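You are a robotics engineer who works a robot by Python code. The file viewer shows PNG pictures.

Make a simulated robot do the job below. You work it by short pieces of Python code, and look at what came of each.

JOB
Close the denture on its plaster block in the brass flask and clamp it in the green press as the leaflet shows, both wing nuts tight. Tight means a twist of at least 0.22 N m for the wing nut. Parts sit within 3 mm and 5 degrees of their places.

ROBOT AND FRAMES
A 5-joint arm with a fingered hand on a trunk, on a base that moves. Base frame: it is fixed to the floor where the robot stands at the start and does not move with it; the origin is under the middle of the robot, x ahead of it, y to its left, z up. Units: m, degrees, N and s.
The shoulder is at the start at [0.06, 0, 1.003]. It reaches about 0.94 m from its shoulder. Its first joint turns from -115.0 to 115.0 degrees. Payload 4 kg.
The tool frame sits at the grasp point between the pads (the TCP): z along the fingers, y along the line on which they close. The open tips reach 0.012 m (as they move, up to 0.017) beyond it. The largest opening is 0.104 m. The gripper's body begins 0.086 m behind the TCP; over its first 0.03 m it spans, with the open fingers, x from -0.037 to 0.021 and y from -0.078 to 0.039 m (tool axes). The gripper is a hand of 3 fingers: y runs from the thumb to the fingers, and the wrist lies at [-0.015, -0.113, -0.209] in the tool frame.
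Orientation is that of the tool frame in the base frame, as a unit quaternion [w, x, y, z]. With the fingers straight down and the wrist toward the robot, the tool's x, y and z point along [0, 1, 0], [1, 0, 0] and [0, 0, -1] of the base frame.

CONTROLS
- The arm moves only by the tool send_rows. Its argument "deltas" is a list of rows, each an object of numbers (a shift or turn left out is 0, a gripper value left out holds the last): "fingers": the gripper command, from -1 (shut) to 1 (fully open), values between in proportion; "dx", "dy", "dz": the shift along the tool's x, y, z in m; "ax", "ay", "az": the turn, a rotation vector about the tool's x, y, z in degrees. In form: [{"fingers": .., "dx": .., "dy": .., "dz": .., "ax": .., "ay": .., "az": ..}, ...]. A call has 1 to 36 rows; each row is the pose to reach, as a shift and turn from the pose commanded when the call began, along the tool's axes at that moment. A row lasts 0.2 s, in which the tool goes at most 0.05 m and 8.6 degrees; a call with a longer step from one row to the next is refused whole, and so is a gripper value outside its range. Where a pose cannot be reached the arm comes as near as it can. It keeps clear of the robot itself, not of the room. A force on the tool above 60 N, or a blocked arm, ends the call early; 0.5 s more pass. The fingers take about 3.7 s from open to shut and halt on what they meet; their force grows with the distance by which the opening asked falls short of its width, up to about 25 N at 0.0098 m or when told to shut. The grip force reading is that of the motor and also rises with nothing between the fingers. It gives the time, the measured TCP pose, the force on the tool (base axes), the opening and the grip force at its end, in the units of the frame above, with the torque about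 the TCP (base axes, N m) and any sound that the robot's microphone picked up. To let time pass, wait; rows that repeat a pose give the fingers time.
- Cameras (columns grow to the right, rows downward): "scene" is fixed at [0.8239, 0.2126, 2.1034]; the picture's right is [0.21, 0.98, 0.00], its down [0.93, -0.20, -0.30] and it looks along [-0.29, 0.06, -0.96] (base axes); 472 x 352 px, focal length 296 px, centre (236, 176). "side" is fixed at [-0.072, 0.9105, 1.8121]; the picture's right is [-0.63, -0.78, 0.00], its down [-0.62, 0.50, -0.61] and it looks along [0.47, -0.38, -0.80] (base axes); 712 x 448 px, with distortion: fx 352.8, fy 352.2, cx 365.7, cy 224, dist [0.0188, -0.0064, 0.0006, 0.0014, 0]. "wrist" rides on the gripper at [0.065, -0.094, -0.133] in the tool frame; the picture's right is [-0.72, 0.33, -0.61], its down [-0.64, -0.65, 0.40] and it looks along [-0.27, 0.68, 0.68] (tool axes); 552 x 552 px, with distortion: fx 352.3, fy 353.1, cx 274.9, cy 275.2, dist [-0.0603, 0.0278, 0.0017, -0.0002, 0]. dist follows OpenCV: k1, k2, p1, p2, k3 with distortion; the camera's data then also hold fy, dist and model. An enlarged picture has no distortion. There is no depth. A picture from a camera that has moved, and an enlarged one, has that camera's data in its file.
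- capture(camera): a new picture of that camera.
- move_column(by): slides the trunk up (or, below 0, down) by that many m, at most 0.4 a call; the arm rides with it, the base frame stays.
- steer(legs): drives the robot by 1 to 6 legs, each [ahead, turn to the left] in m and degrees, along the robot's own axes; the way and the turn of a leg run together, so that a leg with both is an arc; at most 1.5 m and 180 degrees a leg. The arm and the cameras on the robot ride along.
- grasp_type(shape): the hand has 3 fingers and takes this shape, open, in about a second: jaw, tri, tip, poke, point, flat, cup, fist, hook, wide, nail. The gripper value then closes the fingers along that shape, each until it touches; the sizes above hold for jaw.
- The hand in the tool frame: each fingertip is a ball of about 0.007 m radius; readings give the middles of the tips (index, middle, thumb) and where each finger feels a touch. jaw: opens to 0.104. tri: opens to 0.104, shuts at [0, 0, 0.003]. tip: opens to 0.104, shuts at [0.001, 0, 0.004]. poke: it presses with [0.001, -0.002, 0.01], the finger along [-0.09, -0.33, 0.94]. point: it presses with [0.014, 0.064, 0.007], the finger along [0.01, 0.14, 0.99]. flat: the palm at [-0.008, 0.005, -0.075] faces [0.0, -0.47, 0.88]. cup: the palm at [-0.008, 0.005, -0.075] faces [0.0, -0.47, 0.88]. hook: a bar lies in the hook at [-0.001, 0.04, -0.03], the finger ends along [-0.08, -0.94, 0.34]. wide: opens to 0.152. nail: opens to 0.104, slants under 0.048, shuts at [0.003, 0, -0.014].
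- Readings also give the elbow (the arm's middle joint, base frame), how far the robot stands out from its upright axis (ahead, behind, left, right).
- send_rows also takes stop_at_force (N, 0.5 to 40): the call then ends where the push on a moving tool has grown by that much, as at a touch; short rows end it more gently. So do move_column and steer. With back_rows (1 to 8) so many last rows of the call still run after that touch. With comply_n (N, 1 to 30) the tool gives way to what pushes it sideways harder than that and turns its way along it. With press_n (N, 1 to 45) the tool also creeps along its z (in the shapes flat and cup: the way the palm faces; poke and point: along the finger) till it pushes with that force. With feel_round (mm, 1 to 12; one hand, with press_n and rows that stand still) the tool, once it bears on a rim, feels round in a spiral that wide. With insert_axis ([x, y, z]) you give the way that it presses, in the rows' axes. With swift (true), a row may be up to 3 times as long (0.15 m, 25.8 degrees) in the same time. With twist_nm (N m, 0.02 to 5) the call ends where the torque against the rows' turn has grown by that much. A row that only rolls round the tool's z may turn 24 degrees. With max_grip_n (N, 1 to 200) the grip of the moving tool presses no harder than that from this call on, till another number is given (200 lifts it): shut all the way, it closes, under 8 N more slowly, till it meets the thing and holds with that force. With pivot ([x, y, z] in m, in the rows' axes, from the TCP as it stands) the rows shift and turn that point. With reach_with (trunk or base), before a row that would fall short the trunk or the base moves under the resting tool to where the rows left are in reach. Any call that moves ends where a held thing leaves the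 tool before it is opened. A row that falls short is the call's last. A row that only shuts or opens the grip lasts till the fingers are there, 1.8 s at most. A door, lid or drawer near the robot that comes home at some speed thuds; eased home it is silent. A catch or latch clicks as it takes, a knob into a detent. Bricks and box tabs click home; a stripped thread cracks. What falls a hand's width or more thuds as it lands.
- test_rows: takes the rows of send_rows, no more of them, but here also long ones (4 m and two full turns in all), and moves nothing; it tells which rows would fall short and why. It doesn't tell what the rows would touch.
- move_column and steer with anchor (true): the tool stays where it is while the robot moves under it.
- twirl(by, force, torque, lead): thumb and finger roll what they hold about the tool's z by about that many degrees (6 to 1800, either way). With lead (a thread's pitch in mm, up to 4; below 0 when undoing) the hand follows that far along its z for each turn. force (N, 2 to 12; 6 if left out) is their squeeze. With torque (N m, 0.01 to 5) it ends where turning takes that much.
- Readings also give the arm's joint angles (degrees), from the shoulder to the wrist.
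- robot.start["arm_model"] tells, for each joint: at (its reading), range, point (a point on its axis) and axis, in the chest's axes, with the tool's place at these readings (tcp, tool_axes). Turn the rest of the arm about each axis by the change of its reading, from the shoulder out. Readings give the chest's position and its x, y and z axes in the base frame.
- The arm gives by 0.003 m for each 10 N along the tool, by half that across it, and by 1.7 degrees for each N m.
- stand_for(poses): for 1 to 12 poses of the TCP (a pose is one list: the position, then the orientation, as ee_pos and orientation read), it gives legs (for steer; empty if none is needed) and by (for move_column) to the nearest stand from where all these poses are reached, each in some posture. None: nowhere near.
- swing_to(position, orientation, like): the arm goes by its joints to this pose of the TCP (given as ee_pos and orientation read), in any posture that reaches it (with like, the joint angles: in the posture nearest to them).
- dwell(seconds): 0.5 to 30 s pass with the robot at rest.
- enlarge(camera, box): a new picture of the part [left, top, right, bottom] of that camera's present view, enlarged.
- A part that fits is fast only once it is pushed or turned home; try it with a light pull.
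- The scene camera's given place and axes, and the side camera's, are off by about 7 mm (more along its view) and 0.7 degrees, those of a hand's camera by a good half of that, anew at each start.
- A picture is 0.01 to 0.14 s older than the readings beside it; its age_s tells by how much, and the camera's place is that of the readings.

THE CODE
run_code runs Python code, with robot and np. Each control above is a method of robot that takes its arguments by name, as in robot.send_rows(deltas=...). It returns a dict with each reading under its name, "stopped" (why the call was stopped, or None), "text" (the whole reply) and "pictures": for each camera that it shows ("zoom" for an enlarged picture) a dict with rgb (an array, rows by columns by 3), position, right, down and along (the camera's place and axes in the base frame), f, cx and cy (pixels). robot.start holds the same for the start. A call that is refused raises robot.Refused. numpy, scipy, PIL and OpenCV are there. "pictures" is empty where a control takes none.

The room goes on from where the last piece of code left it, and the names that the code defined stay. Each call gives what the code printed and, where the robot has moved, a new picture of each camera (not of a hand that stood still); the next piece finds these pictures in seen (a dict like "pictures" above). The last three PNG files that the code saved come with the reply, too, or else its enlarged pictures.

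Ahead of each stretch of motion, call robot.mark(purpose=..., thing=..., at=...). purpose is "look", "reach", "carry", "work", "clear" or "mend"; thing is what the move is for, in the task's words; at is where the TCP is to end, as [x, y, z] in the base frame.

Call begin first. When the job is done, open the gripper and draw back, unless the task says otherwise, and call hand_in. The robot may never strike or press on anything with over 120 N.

Request:
begin()

```text
The code runs in /workdir/runs/start0.
time: 0.0
ee_pos: [0.1807, 0.3666, 1.0201]
orientation: [-0.003, 0.182, 0.983, 0.0]
wrist_force: [0.4, 0.6, 0.0]
torque: [0.04, 0.01, -0.01]
width: 0.1036
grasp_force: 0.0
shape: jaw
fingertips: [[0.0053, 0.0575, 0.0031], [-0.0112, 0.0588, 0.0043], [0.0002, -0.0588, 0.0016]]
joint angles: [-69.5, -17.8, 0.0, 131.6, 0.0, 29.2, 0.6]
elbow: [0.0378, -0.0631, 1.3405]
trunk travel left (down, up): [-0.516, 0.474]
robot x, y, heading: [0.0014, 0.0001, -0.2]
stands out: [0.286, 0.286, 0.436, 0.326]
chest position: [0.0003, 0.0002, 1.0027]
chest axes: [[1.0, 0.0, 0.0], [0.0, 1.0, -0.0001], [0.0, 0.0001, 1.0]]
at 0 s; pictures: scene, wrist, side
```

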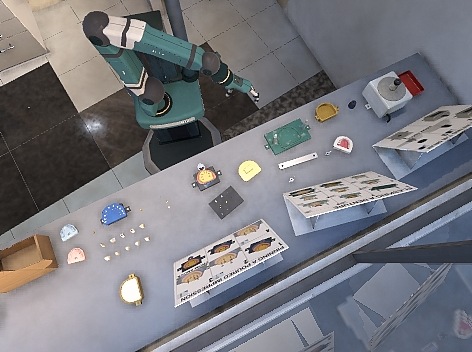

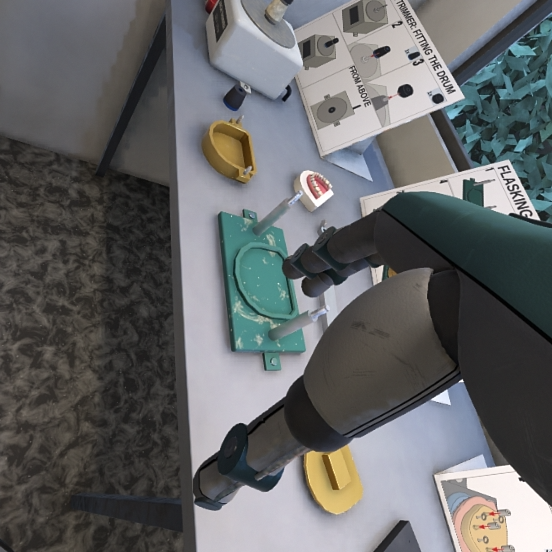

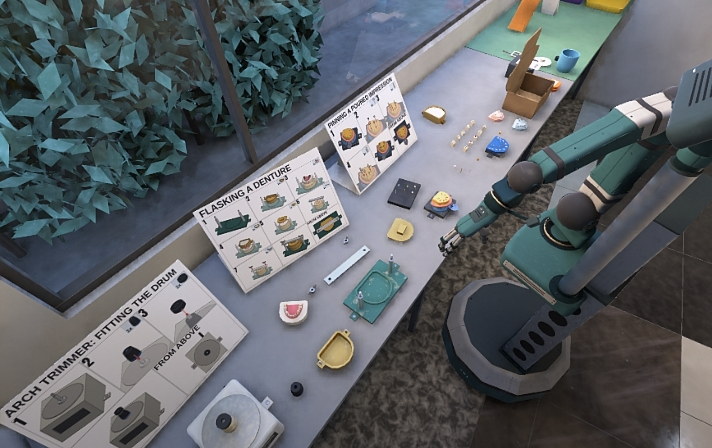

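```python
from PIL import Image
import cv2, json
def sv(p,name): Image.fromarray(p['rgb']).save(name)
r=robot.enlarge(camera='side',box=[185,140,355,300]); p=r['pictures']['zoom']; sv(p,'leaf.png'); print({k:(v if k!='rgb' else v.shape) for k,v in p.items()})
r=robot.enlarge(camera='side',box=[265,205,435,385]); p=r['pictures']['zoom']; sv(p,'parts_side.png')
r=robot.enlarge(camera='scene',box=[225,85,375,200]); p=r['pictures']['zoom']; sv(p,'parts_scene.png')
print(robot.start.keys())
print(json.dumps(robot.start['arm_model'],default=str))
for k,p in robot.start['pictures'].items(): print(k,{kk:(v if kk!='rgb' else v.shape) for kk,v in p.items()})
```

```text
{'position': array([-0.072 ,  0.9105,  1.8121]), 'right': array([-0.6298, -0.7768,  0.    ]), 'down': array([-0.6176,  0.5007, -0.6066]), 'along': array([ 0.4712, -0.382 , -0.795 ]), 'f': 989.2, 'cx': 623.7, 'cy': 235.8, 'age_s': 0.028, 'rgb': (449, 712, 3)}
dict_keys(['stopped', 'text', 'time', 'ee_pos', 'orientation', 'wrist_force', 'torque', 'width', 'grasp_force', 'shape', 'fingertips', 'joint angles', 'elbow', 'trunk travel left (down, up)', 'robot x, y, heading', 'stands out', 'chest position', 'chest axes', 'pictures', 'arm_model'])
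{"at": [-69.52, -17.76, 0.0, 131.6, 0.0, 29.19, 0.63], "range": [[-112.0, 112.0], [-18.0, 155.0], [0.0, 0.0], [2.0, 147.0], [0.0, 0.0], [-115.0, 115.0], [-172.0, 172.0]], "point": [[0.06, -0.0001, -0.0999], [0.06, -0.0001, 0.0001], [0.0492, -0.0292, 0.097], [0.0363, -0.0638, 0.3347], [0.0779, 0.0476, 0.323], [0.155, 0.2542, 0.2255], [0.1697, 0.2937, 0.1696]], "axis": [[0.0, 0.0001, -1.0], [-0.9368, 0.3499, 0.0001], [0.0, 0.0, 0.0], [-0.9368, 0.3499, 0.0001], [0.0, 0.0, 0.0], [-0.9368, 0.3499, 0.0001], [0.2104, 0.5635, -0.7989]], "slides": [false, false, false, false, false, false, false], "tcp": [0.1802, 0.366, 0.0164], "tool_axes": [[-0.9337, 0.358, 0.0067], [0.3581, 0.9337, -0.0004], [-0.0064, 0.002, -1.0]]}
scene {'position': array([0.8239, 0.2126, 2.1034]), 'right': array([0.2117, 0.9773, 0.    ]), 'down': array([ 0.9334, -0.2022, -0.2964]), 'along': array([-0.2897,  0.0627, -0.9551]), 'f': 296.0, 'cx': 236.0, 'cy': 176.0, 'age_s': 0.024, 'rgb': (352, 472, 3)}
wrist {'position': array([0.087 , 0.3009, 1.1529]), 'right': array([0.7924, 0.0459, 0.6082]), 'down': array([ 0.3612, -0.8389, -0.4072]), 'along': array([ 0.4915,  0.5424, -0.6813]), 'f': 352.3, 'cx': 274.9, 'cy': 275.2, 'fy': 353.1, 'dist': array([-0.0603,  0.0278,  0.0017, -0.0002,  0.    ]), 'model': 'radial', 'age_s': 0.034, 'rgb': (552, 552, 3)}
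side {'position': array([-0.072 ,  0.9105,  1.8121]), 'right': array([-0.6298, -0.7768,  0.    ]), 'down': array([-0.6176,  0.5007, -0.6066]), 'along': array([ 0.4712, -0.382 , -0.795 ]), 'f': 352.8, 'cx': 365.7, 'cy': 224.0, 'fy': 352.2, 'dist': array([ 0.0188, -0.0064,  0.0006,  0.0014,  0.    ]), 'model': 'radial', 'age_s': 0.028, 'rgb': (448, 712, 3)}
at 0 s; pictures: leaf.png, parts_side.png, parts_scene.png
```

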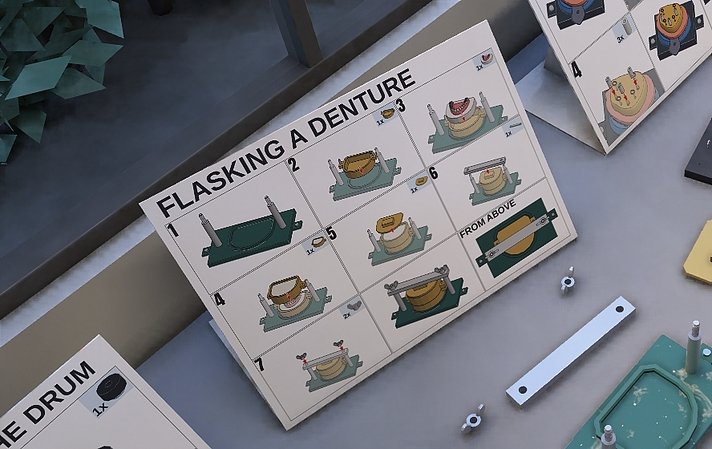

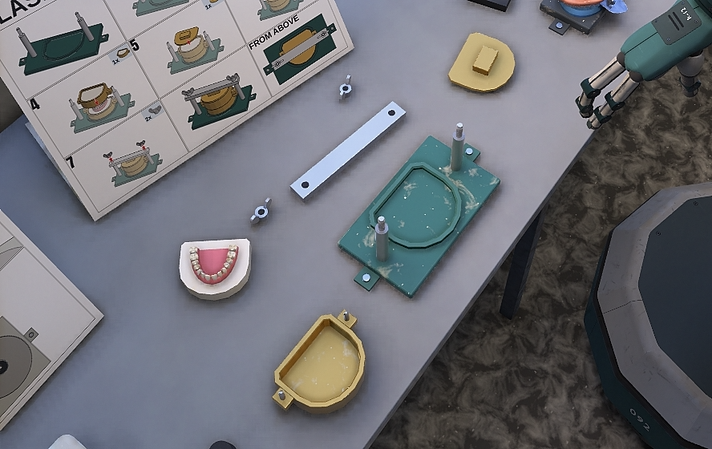

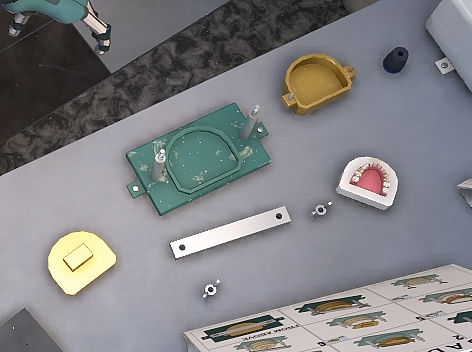

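```python
def zoom(cam,box,name=None,scale=1):
    p=robot.enlarge(camera=cam,box=box)['pictures']['zoom']
    if name:
        im=Image.fromarray(p['rgb'])
        if scale!=1: im=im.resize((int(im.width*scale),int(im.height*scale)),Image.LANCZOS)
        im.save(name)
    return p
z=zoom('side',[205,180,300,245],'l1.png',2); print(z['f'])
z=zoom('side',[270,155,355,225],'l2.png',2)
z=zoom('side',[225,225,320,292],'l3.png',2)
```

```text
2432.5
at 0 s; pictures: l1.png, l2.png, l3.png
```

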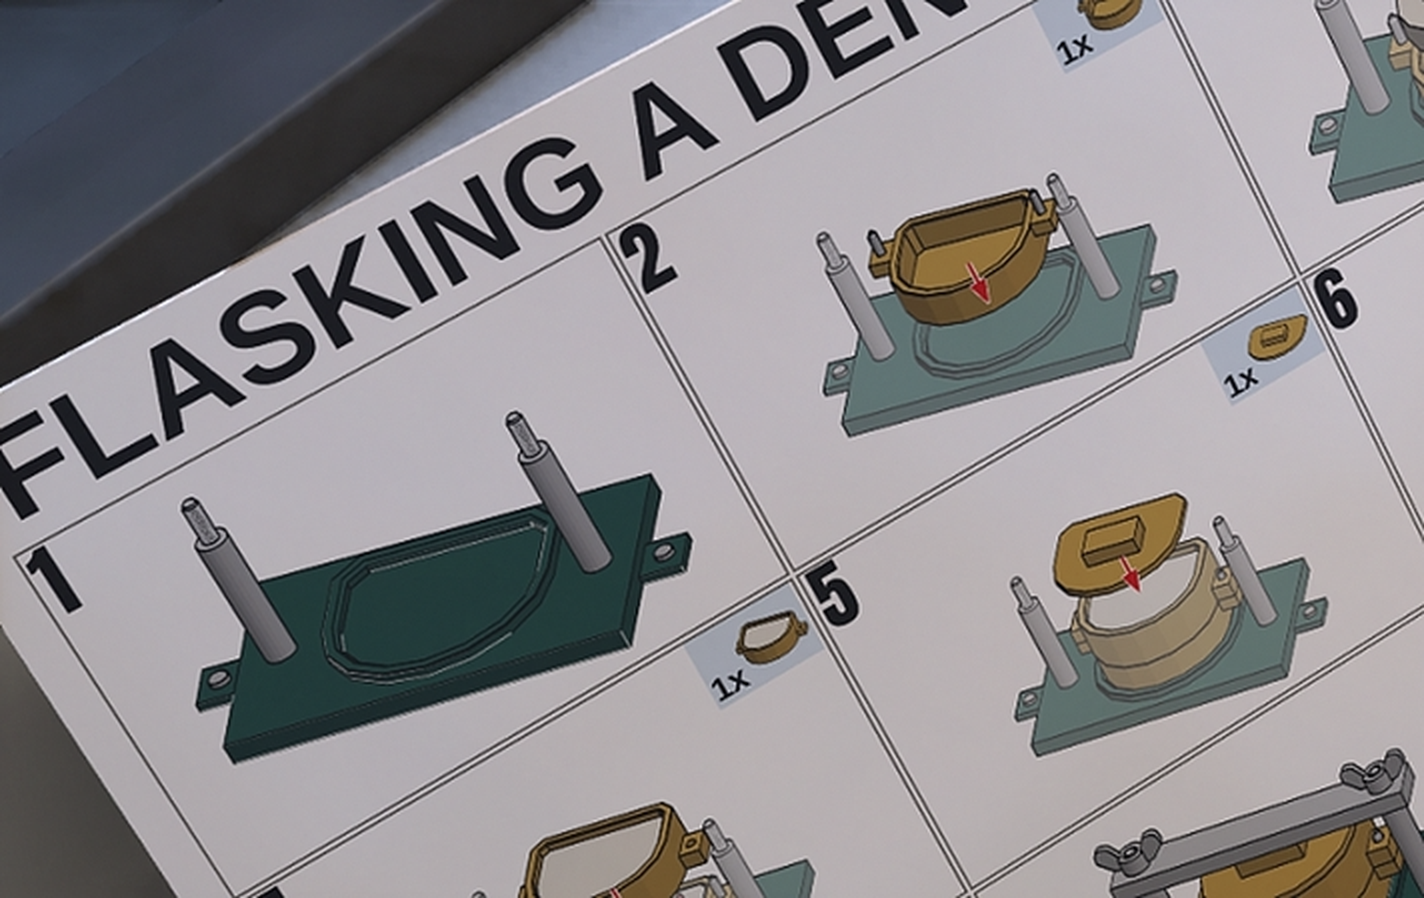

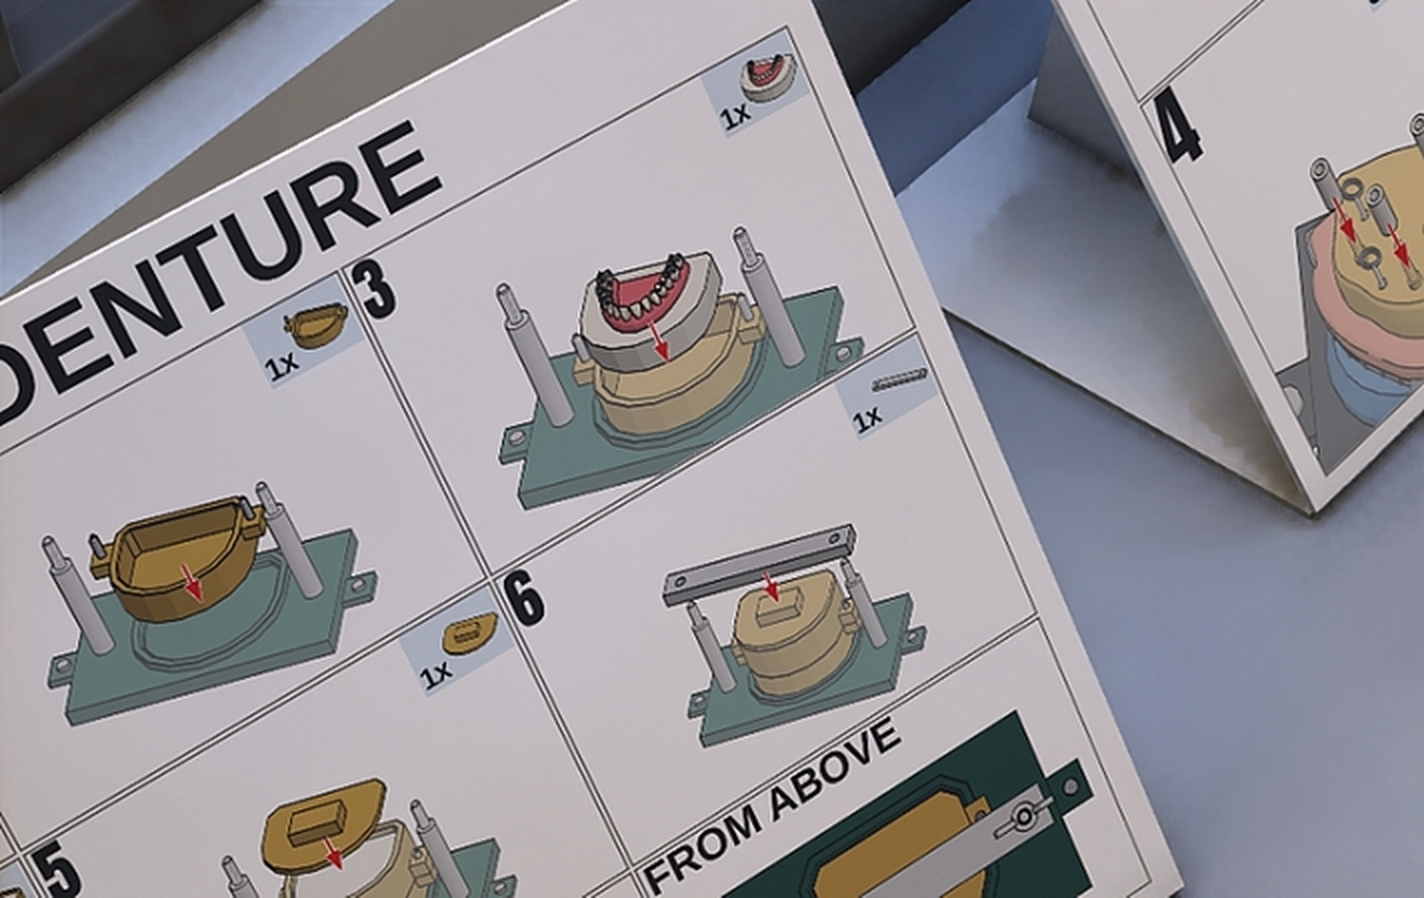

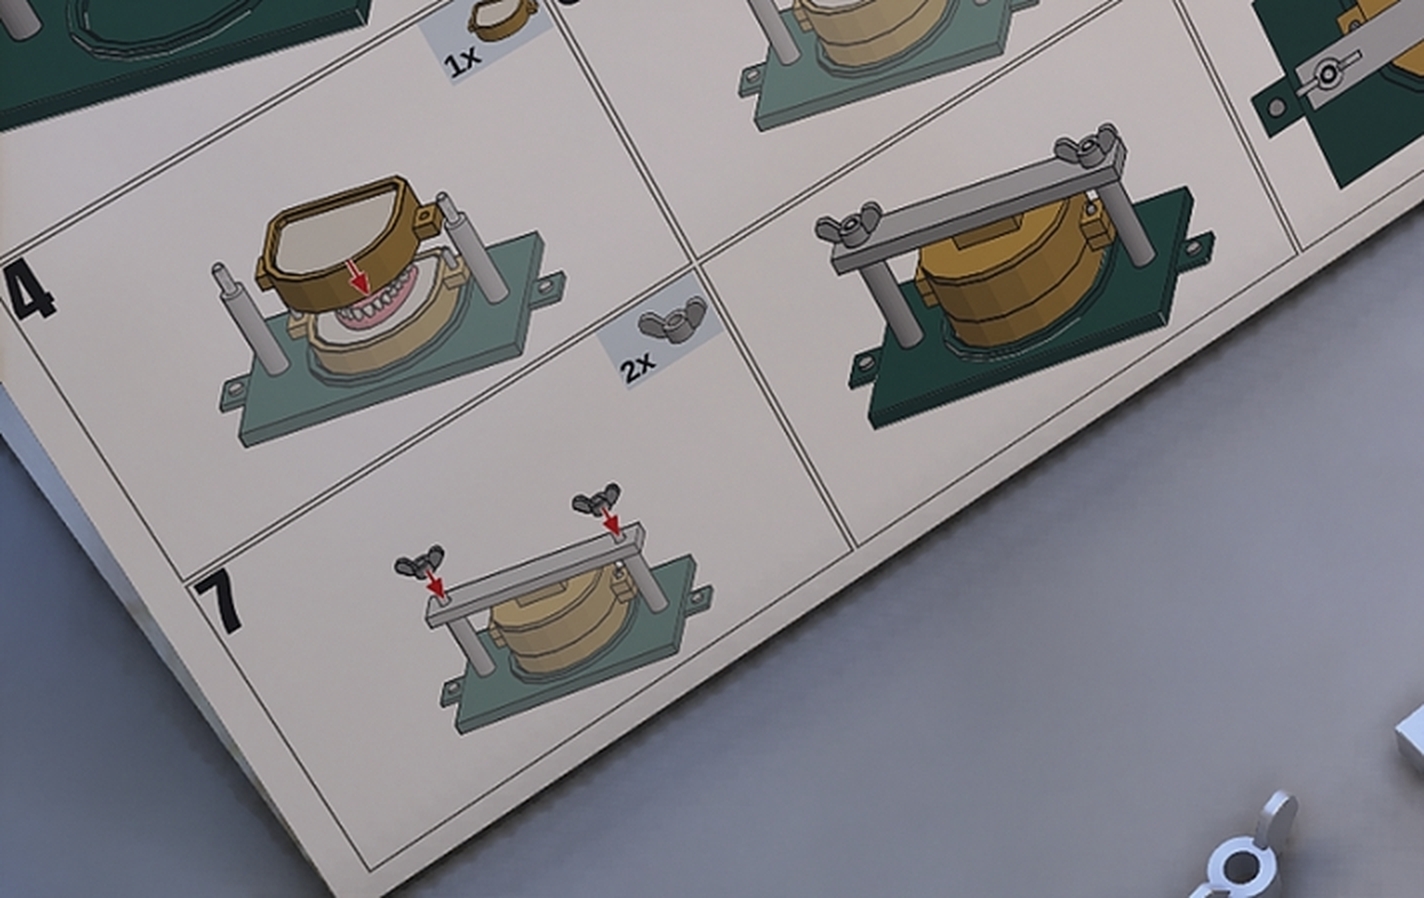

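```python
z=zoom('side',[290,195,360,250],'l1.png',2); print(z['f'])
z=zoom('scene',[95,262,170,318],'l2.png',2)
z=zoom('side',[405,95,465,135],'l3.png',2)
```

```text
2873.5
at 0 s; pictures: l1.png, l2.png, l3.png
```

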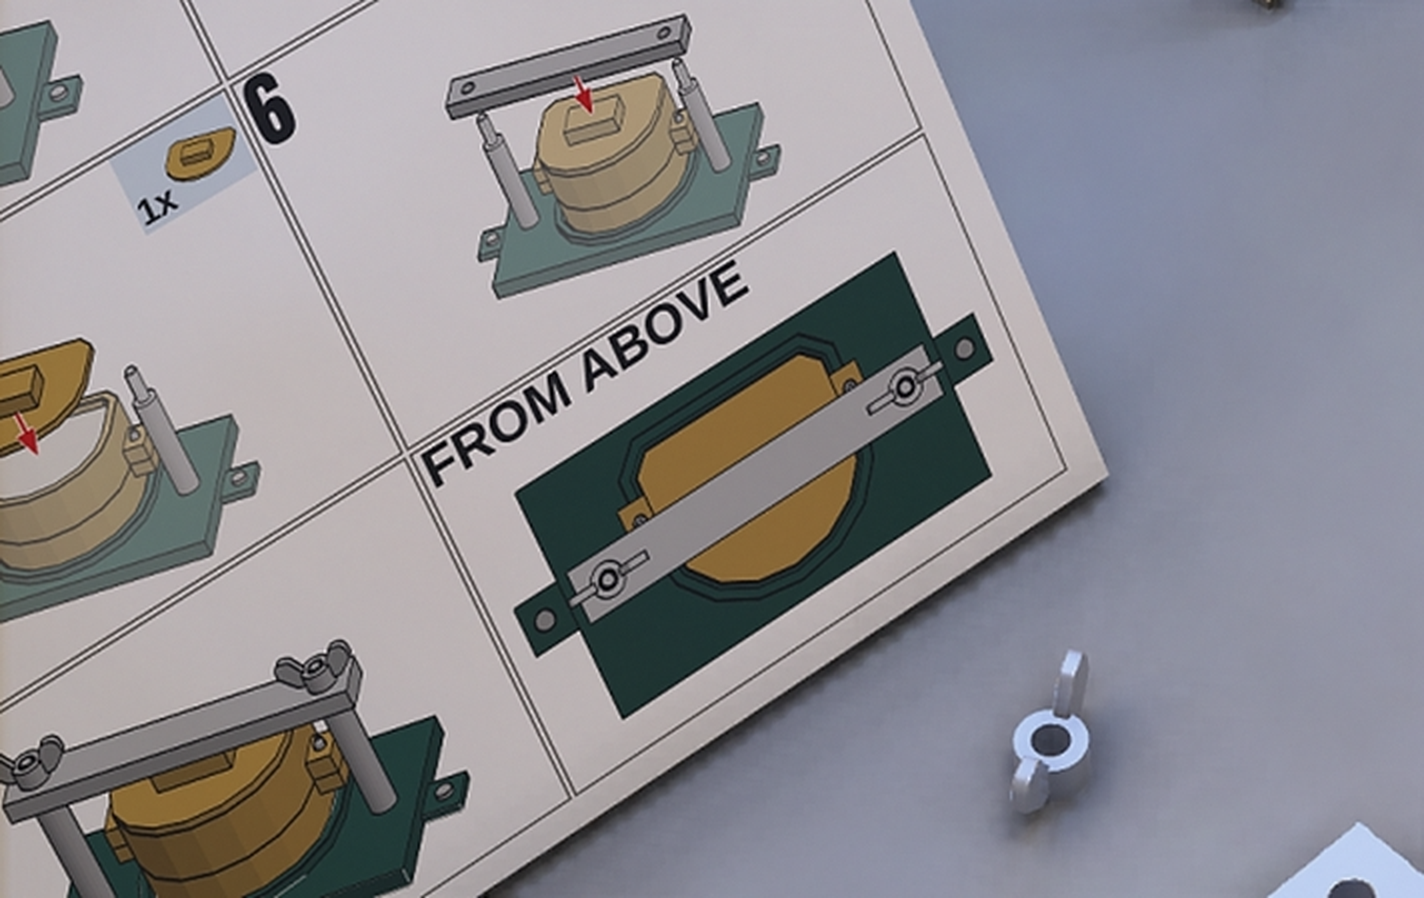

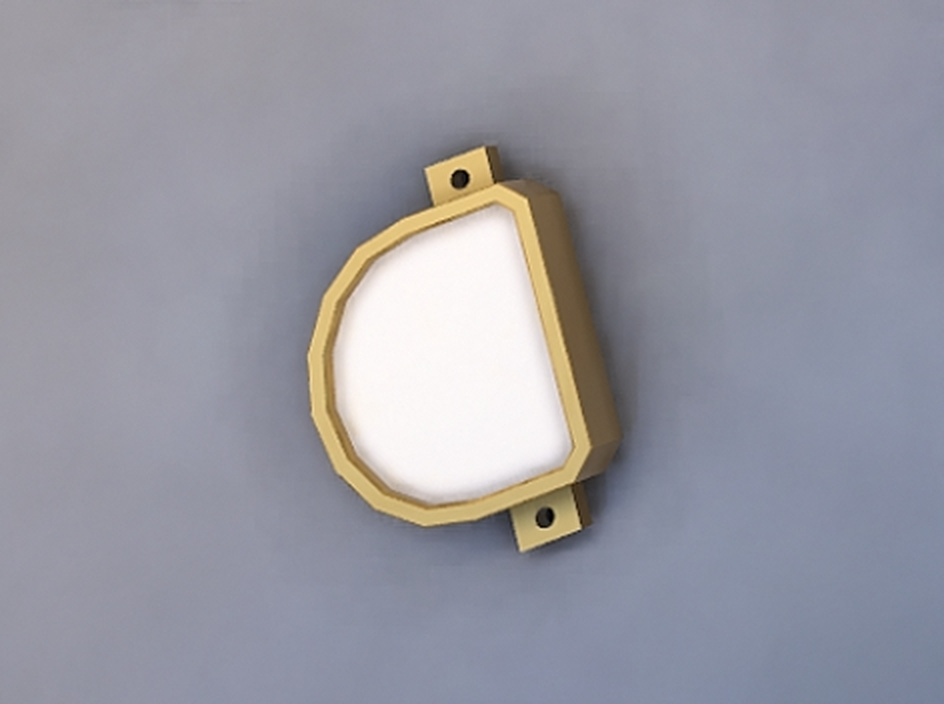

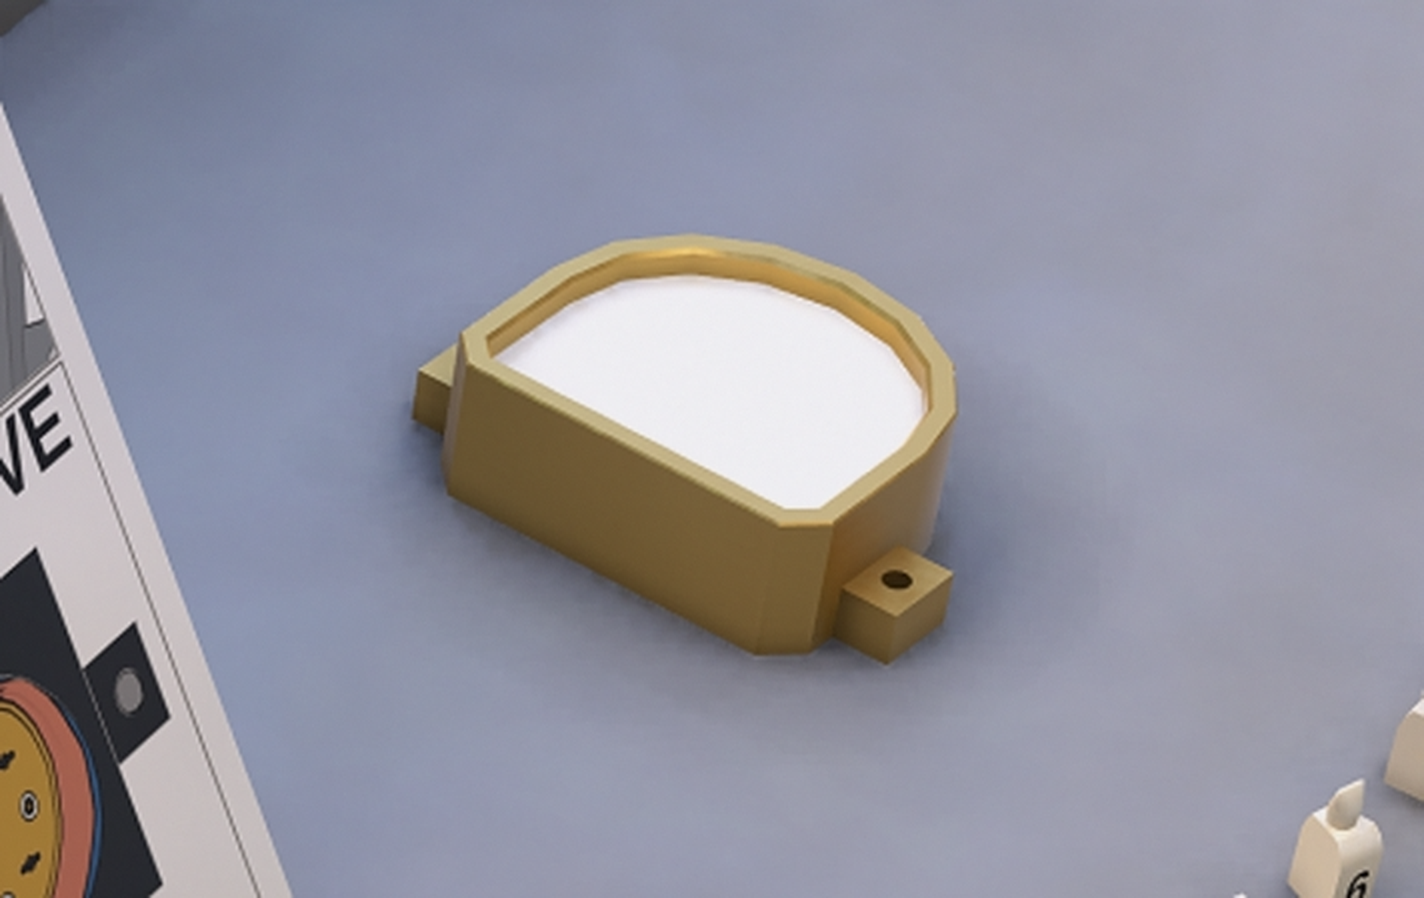

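```python
Z={}
Z['press_sc']=zoom('scene',[250,108,328,166],'a.png',3)
Z['press_si']=zoom('side',[320,250,438,325],'b.png',2)
Z['press_w0']=zoom('wrist',[190,185,380,375],'c.png',2)
for k in Z: print(k,{kk:(v if kk!='rgb' else v.shape) for kk,v in Z[k].items()})
```

```text
press_sc {'position': array([0.8239, 0.2126, 2.1034]), 'right': array([0.2117, 0.9773, 0.    ]), 'down': array([ 0.9334, -0.2022, -0.2964]), 'along': array([-0.2897,  0.0627, -0.9551]), 'f': 1791.3, 'cx': -84.7, 'cy': 412.0, 'age_s': 0.024, 'rgb': (352, 472, 3)}
press_si {'position': array([-0.072 ,  0.9105,  1.8121]), 'right': array([-0.6298, -0.7768,  0.    ]), 'down': array([-0.6176,  0.5007, -0.6066]), 'along': array([ 0.4712, -0.382 , -0.795 ]), 'f': 2111.2, 'cx': 276.8, 'cy': -155.5, 'age_s': 0.028, 'rgb': (449, 712, 3)}
press_w0 {'position': array([0.087 , 0.3009, 1.1529]), 'right': array([0.7924, 0.0459, 0.6082]), 'down': array([ 0.3612, -0.8389, -0.4072]), 'along': array([ 0.4915,  0.5424, -0.6813]), 'f': 1014.5, 'cx': 246.2, 'cy': 262.4, 'age_s': 0.034, 'rgb': (552, 552, 3)}
at 0 s; pictures: a.png, b.png, c.png
```

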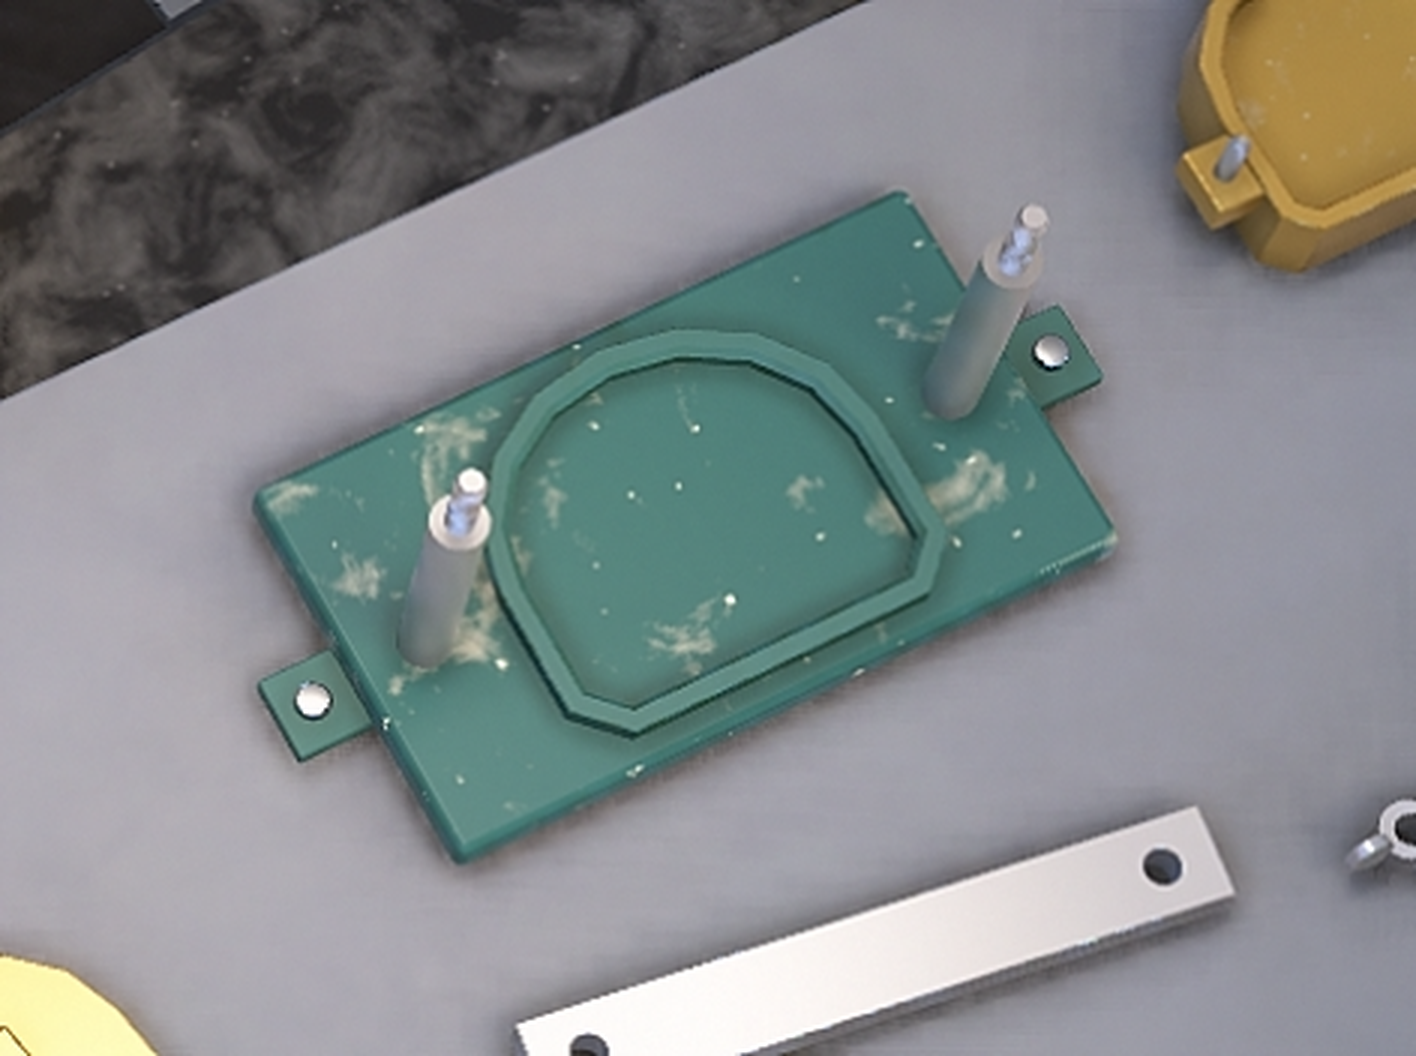

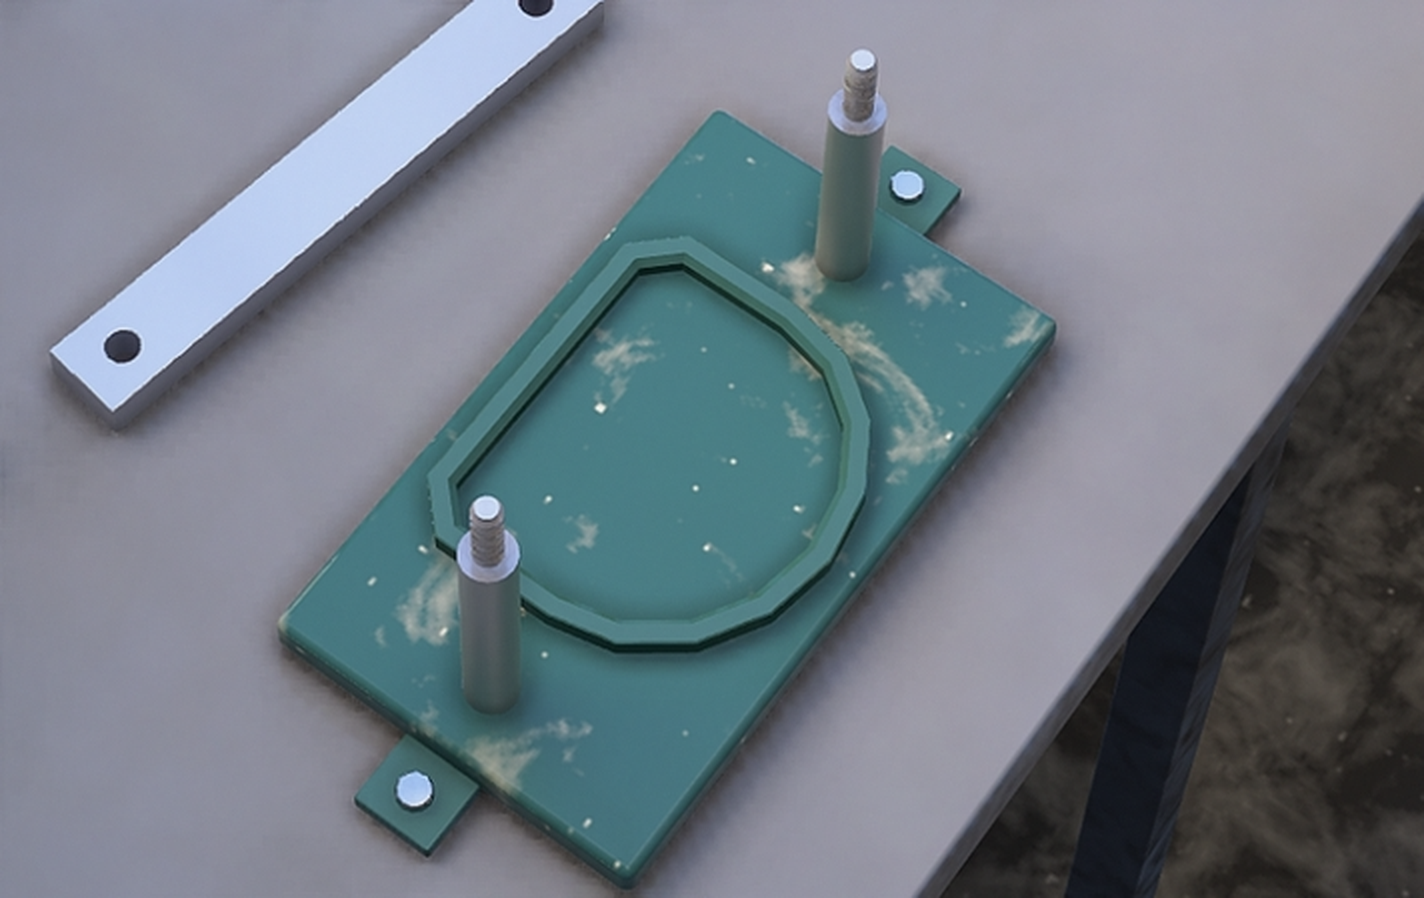

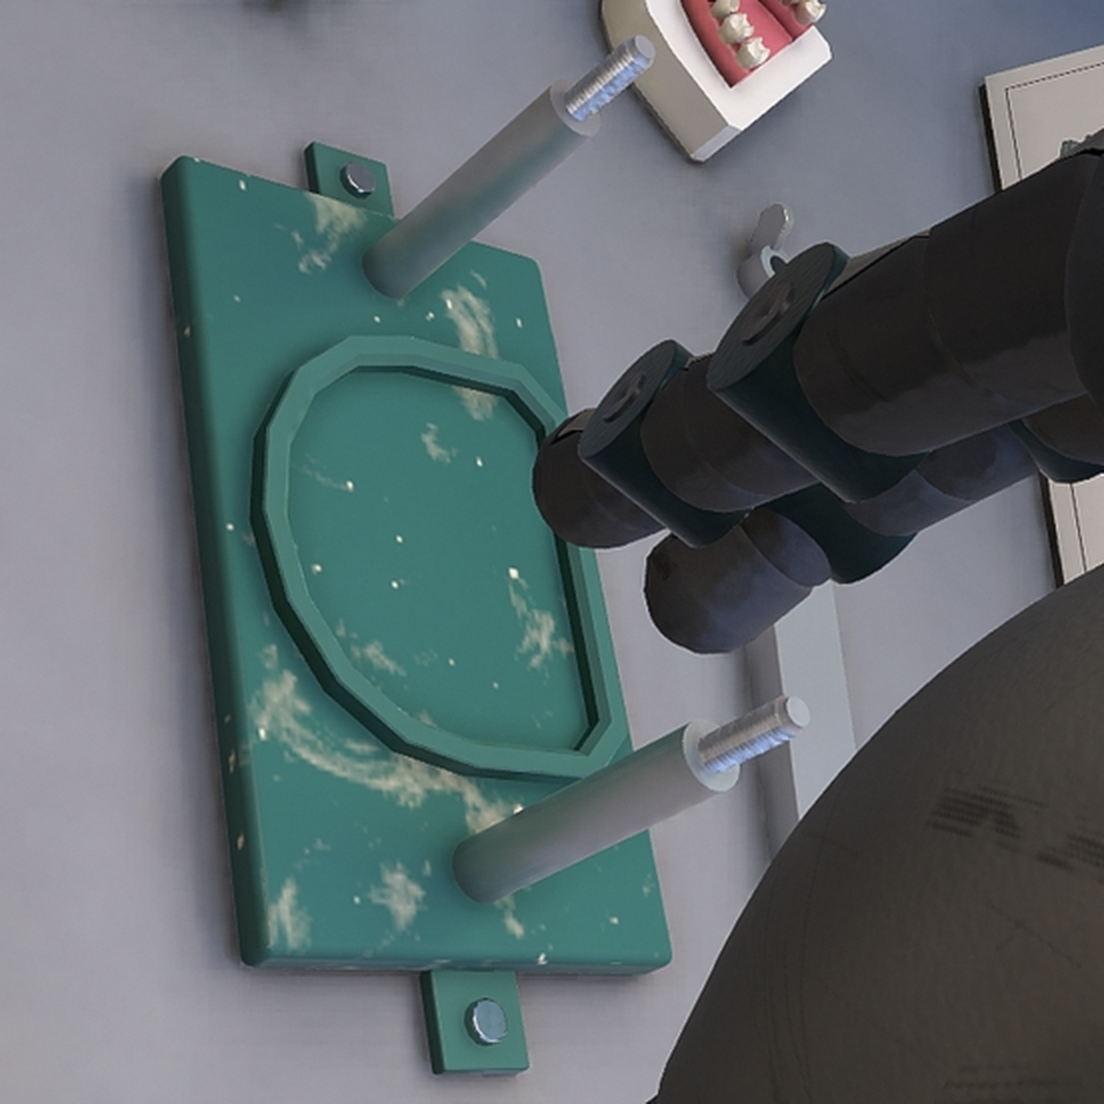

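```python
Z['fl_sc']=zoom('scene',[298,98,376,156],'a.png',3)
Z['fl_si']=zoom('side',[260,296,378,371],'b.png',2)
Z['fl_w0']=zoom('wrist',[190,90,350,250],'c.png',2)
```

```text
at 0 s; pictures: a.png, b.png, c.png
```

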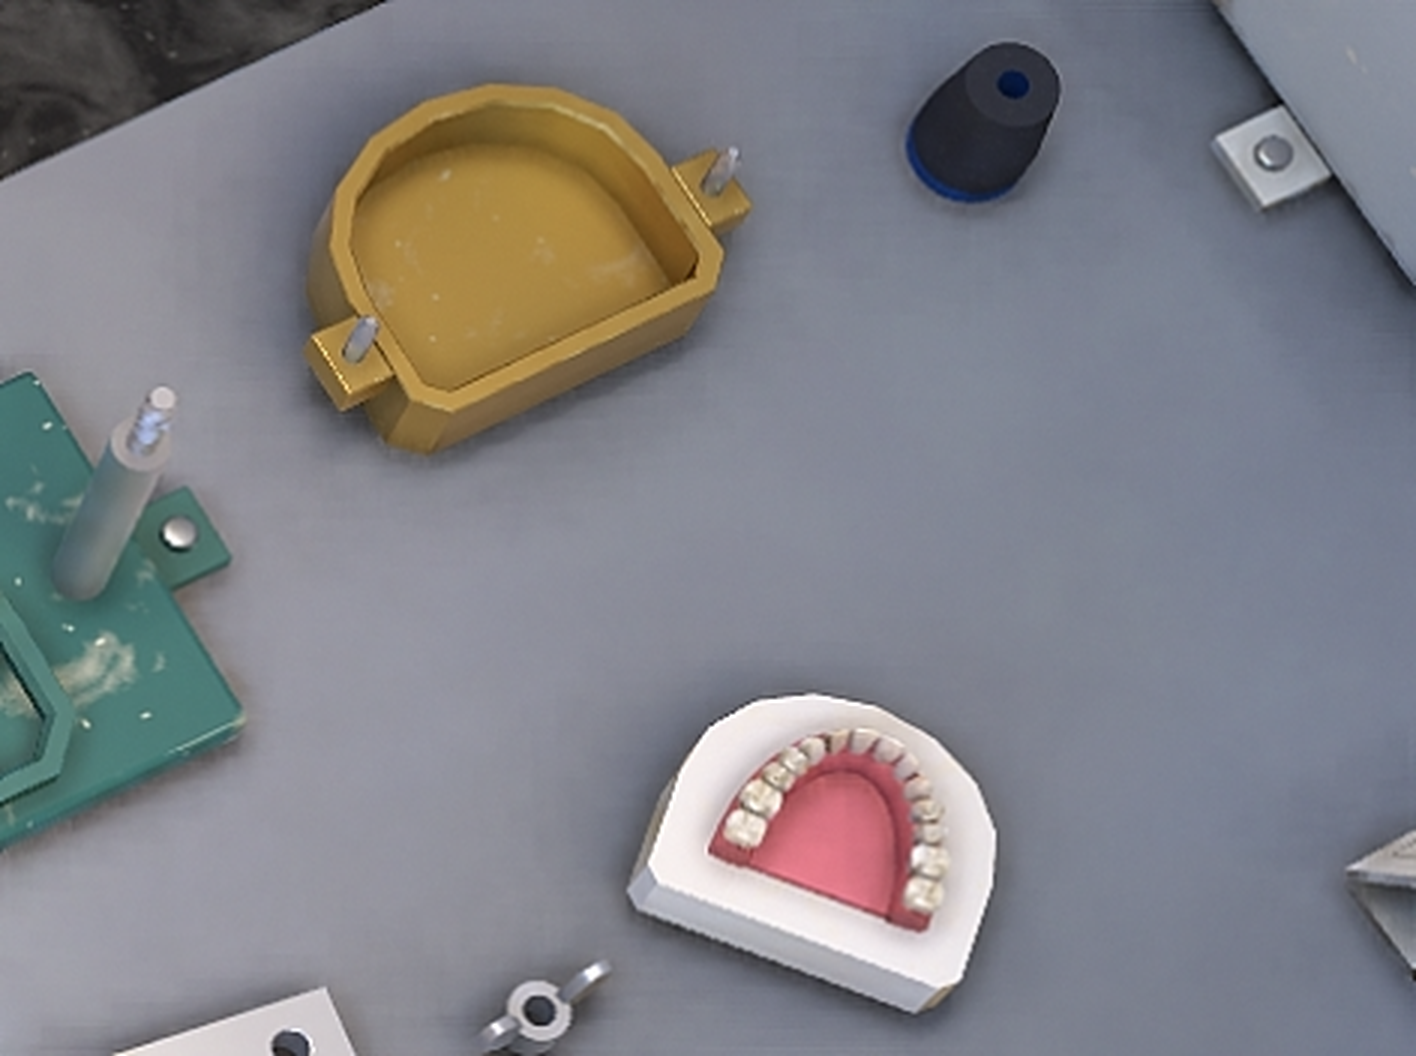

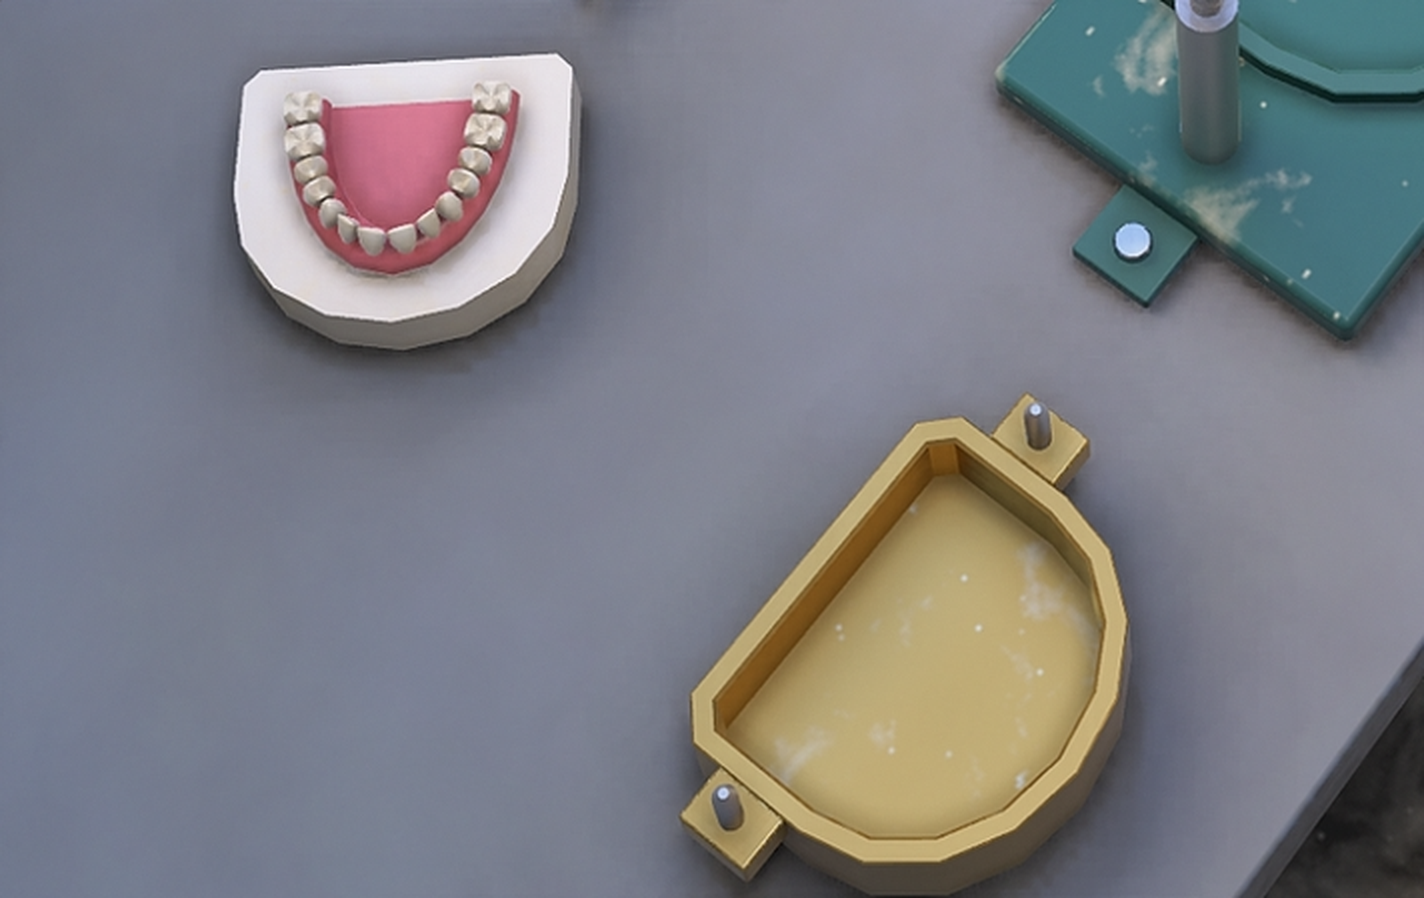

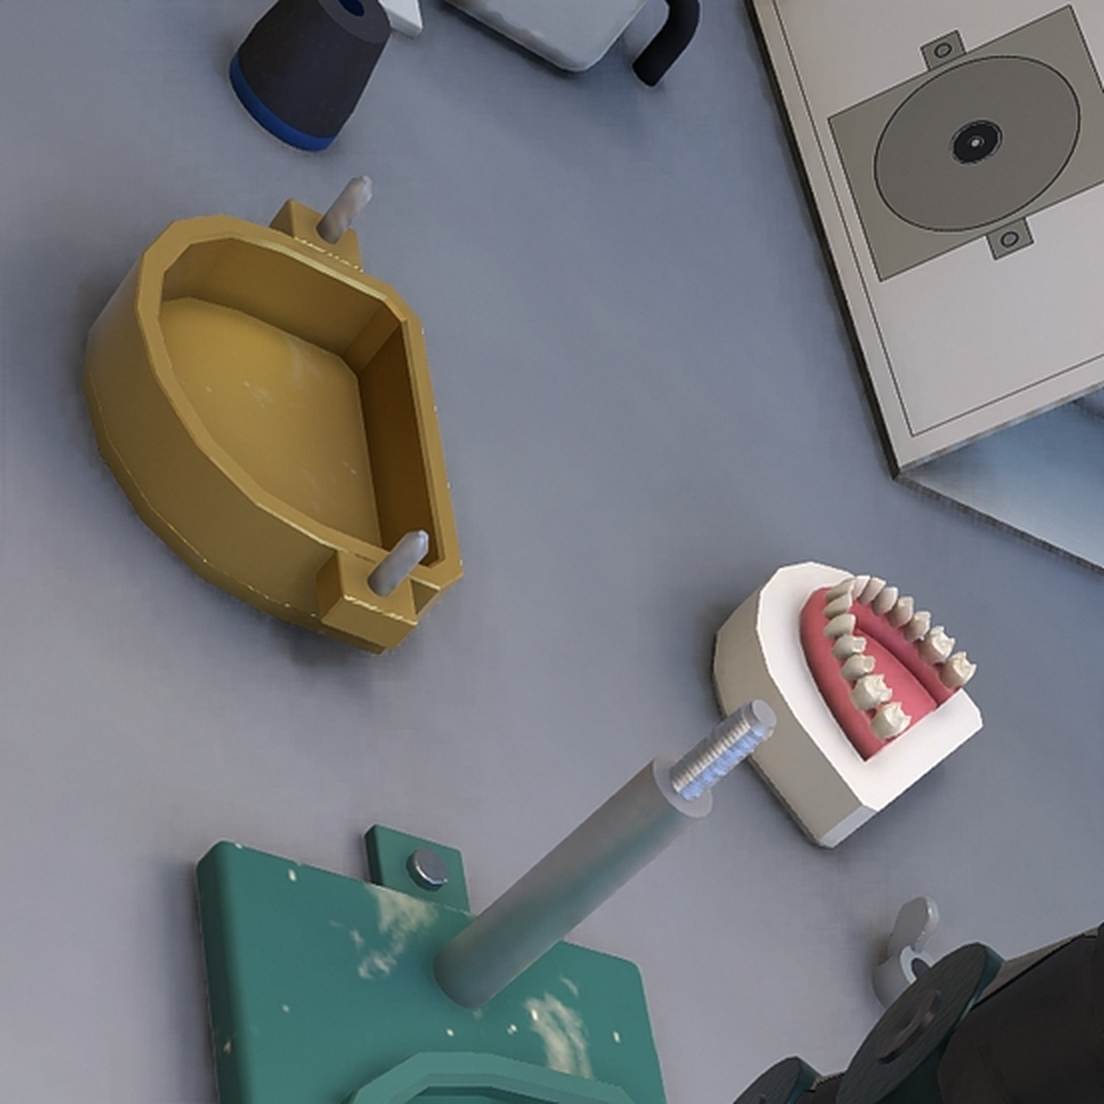

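```python
Z['lid_sc']=zoom('scene',[228,138,306,196],'a.png',3)
Z['lid_si']=zoom('side',[315,205,433,280],'b.png',2)
Z['lid_w0']=zoom('wrist',[270,410,410,550],'c.png',2)
```

```text
at 0 s; pictures: a.png, b.png, c.png
```

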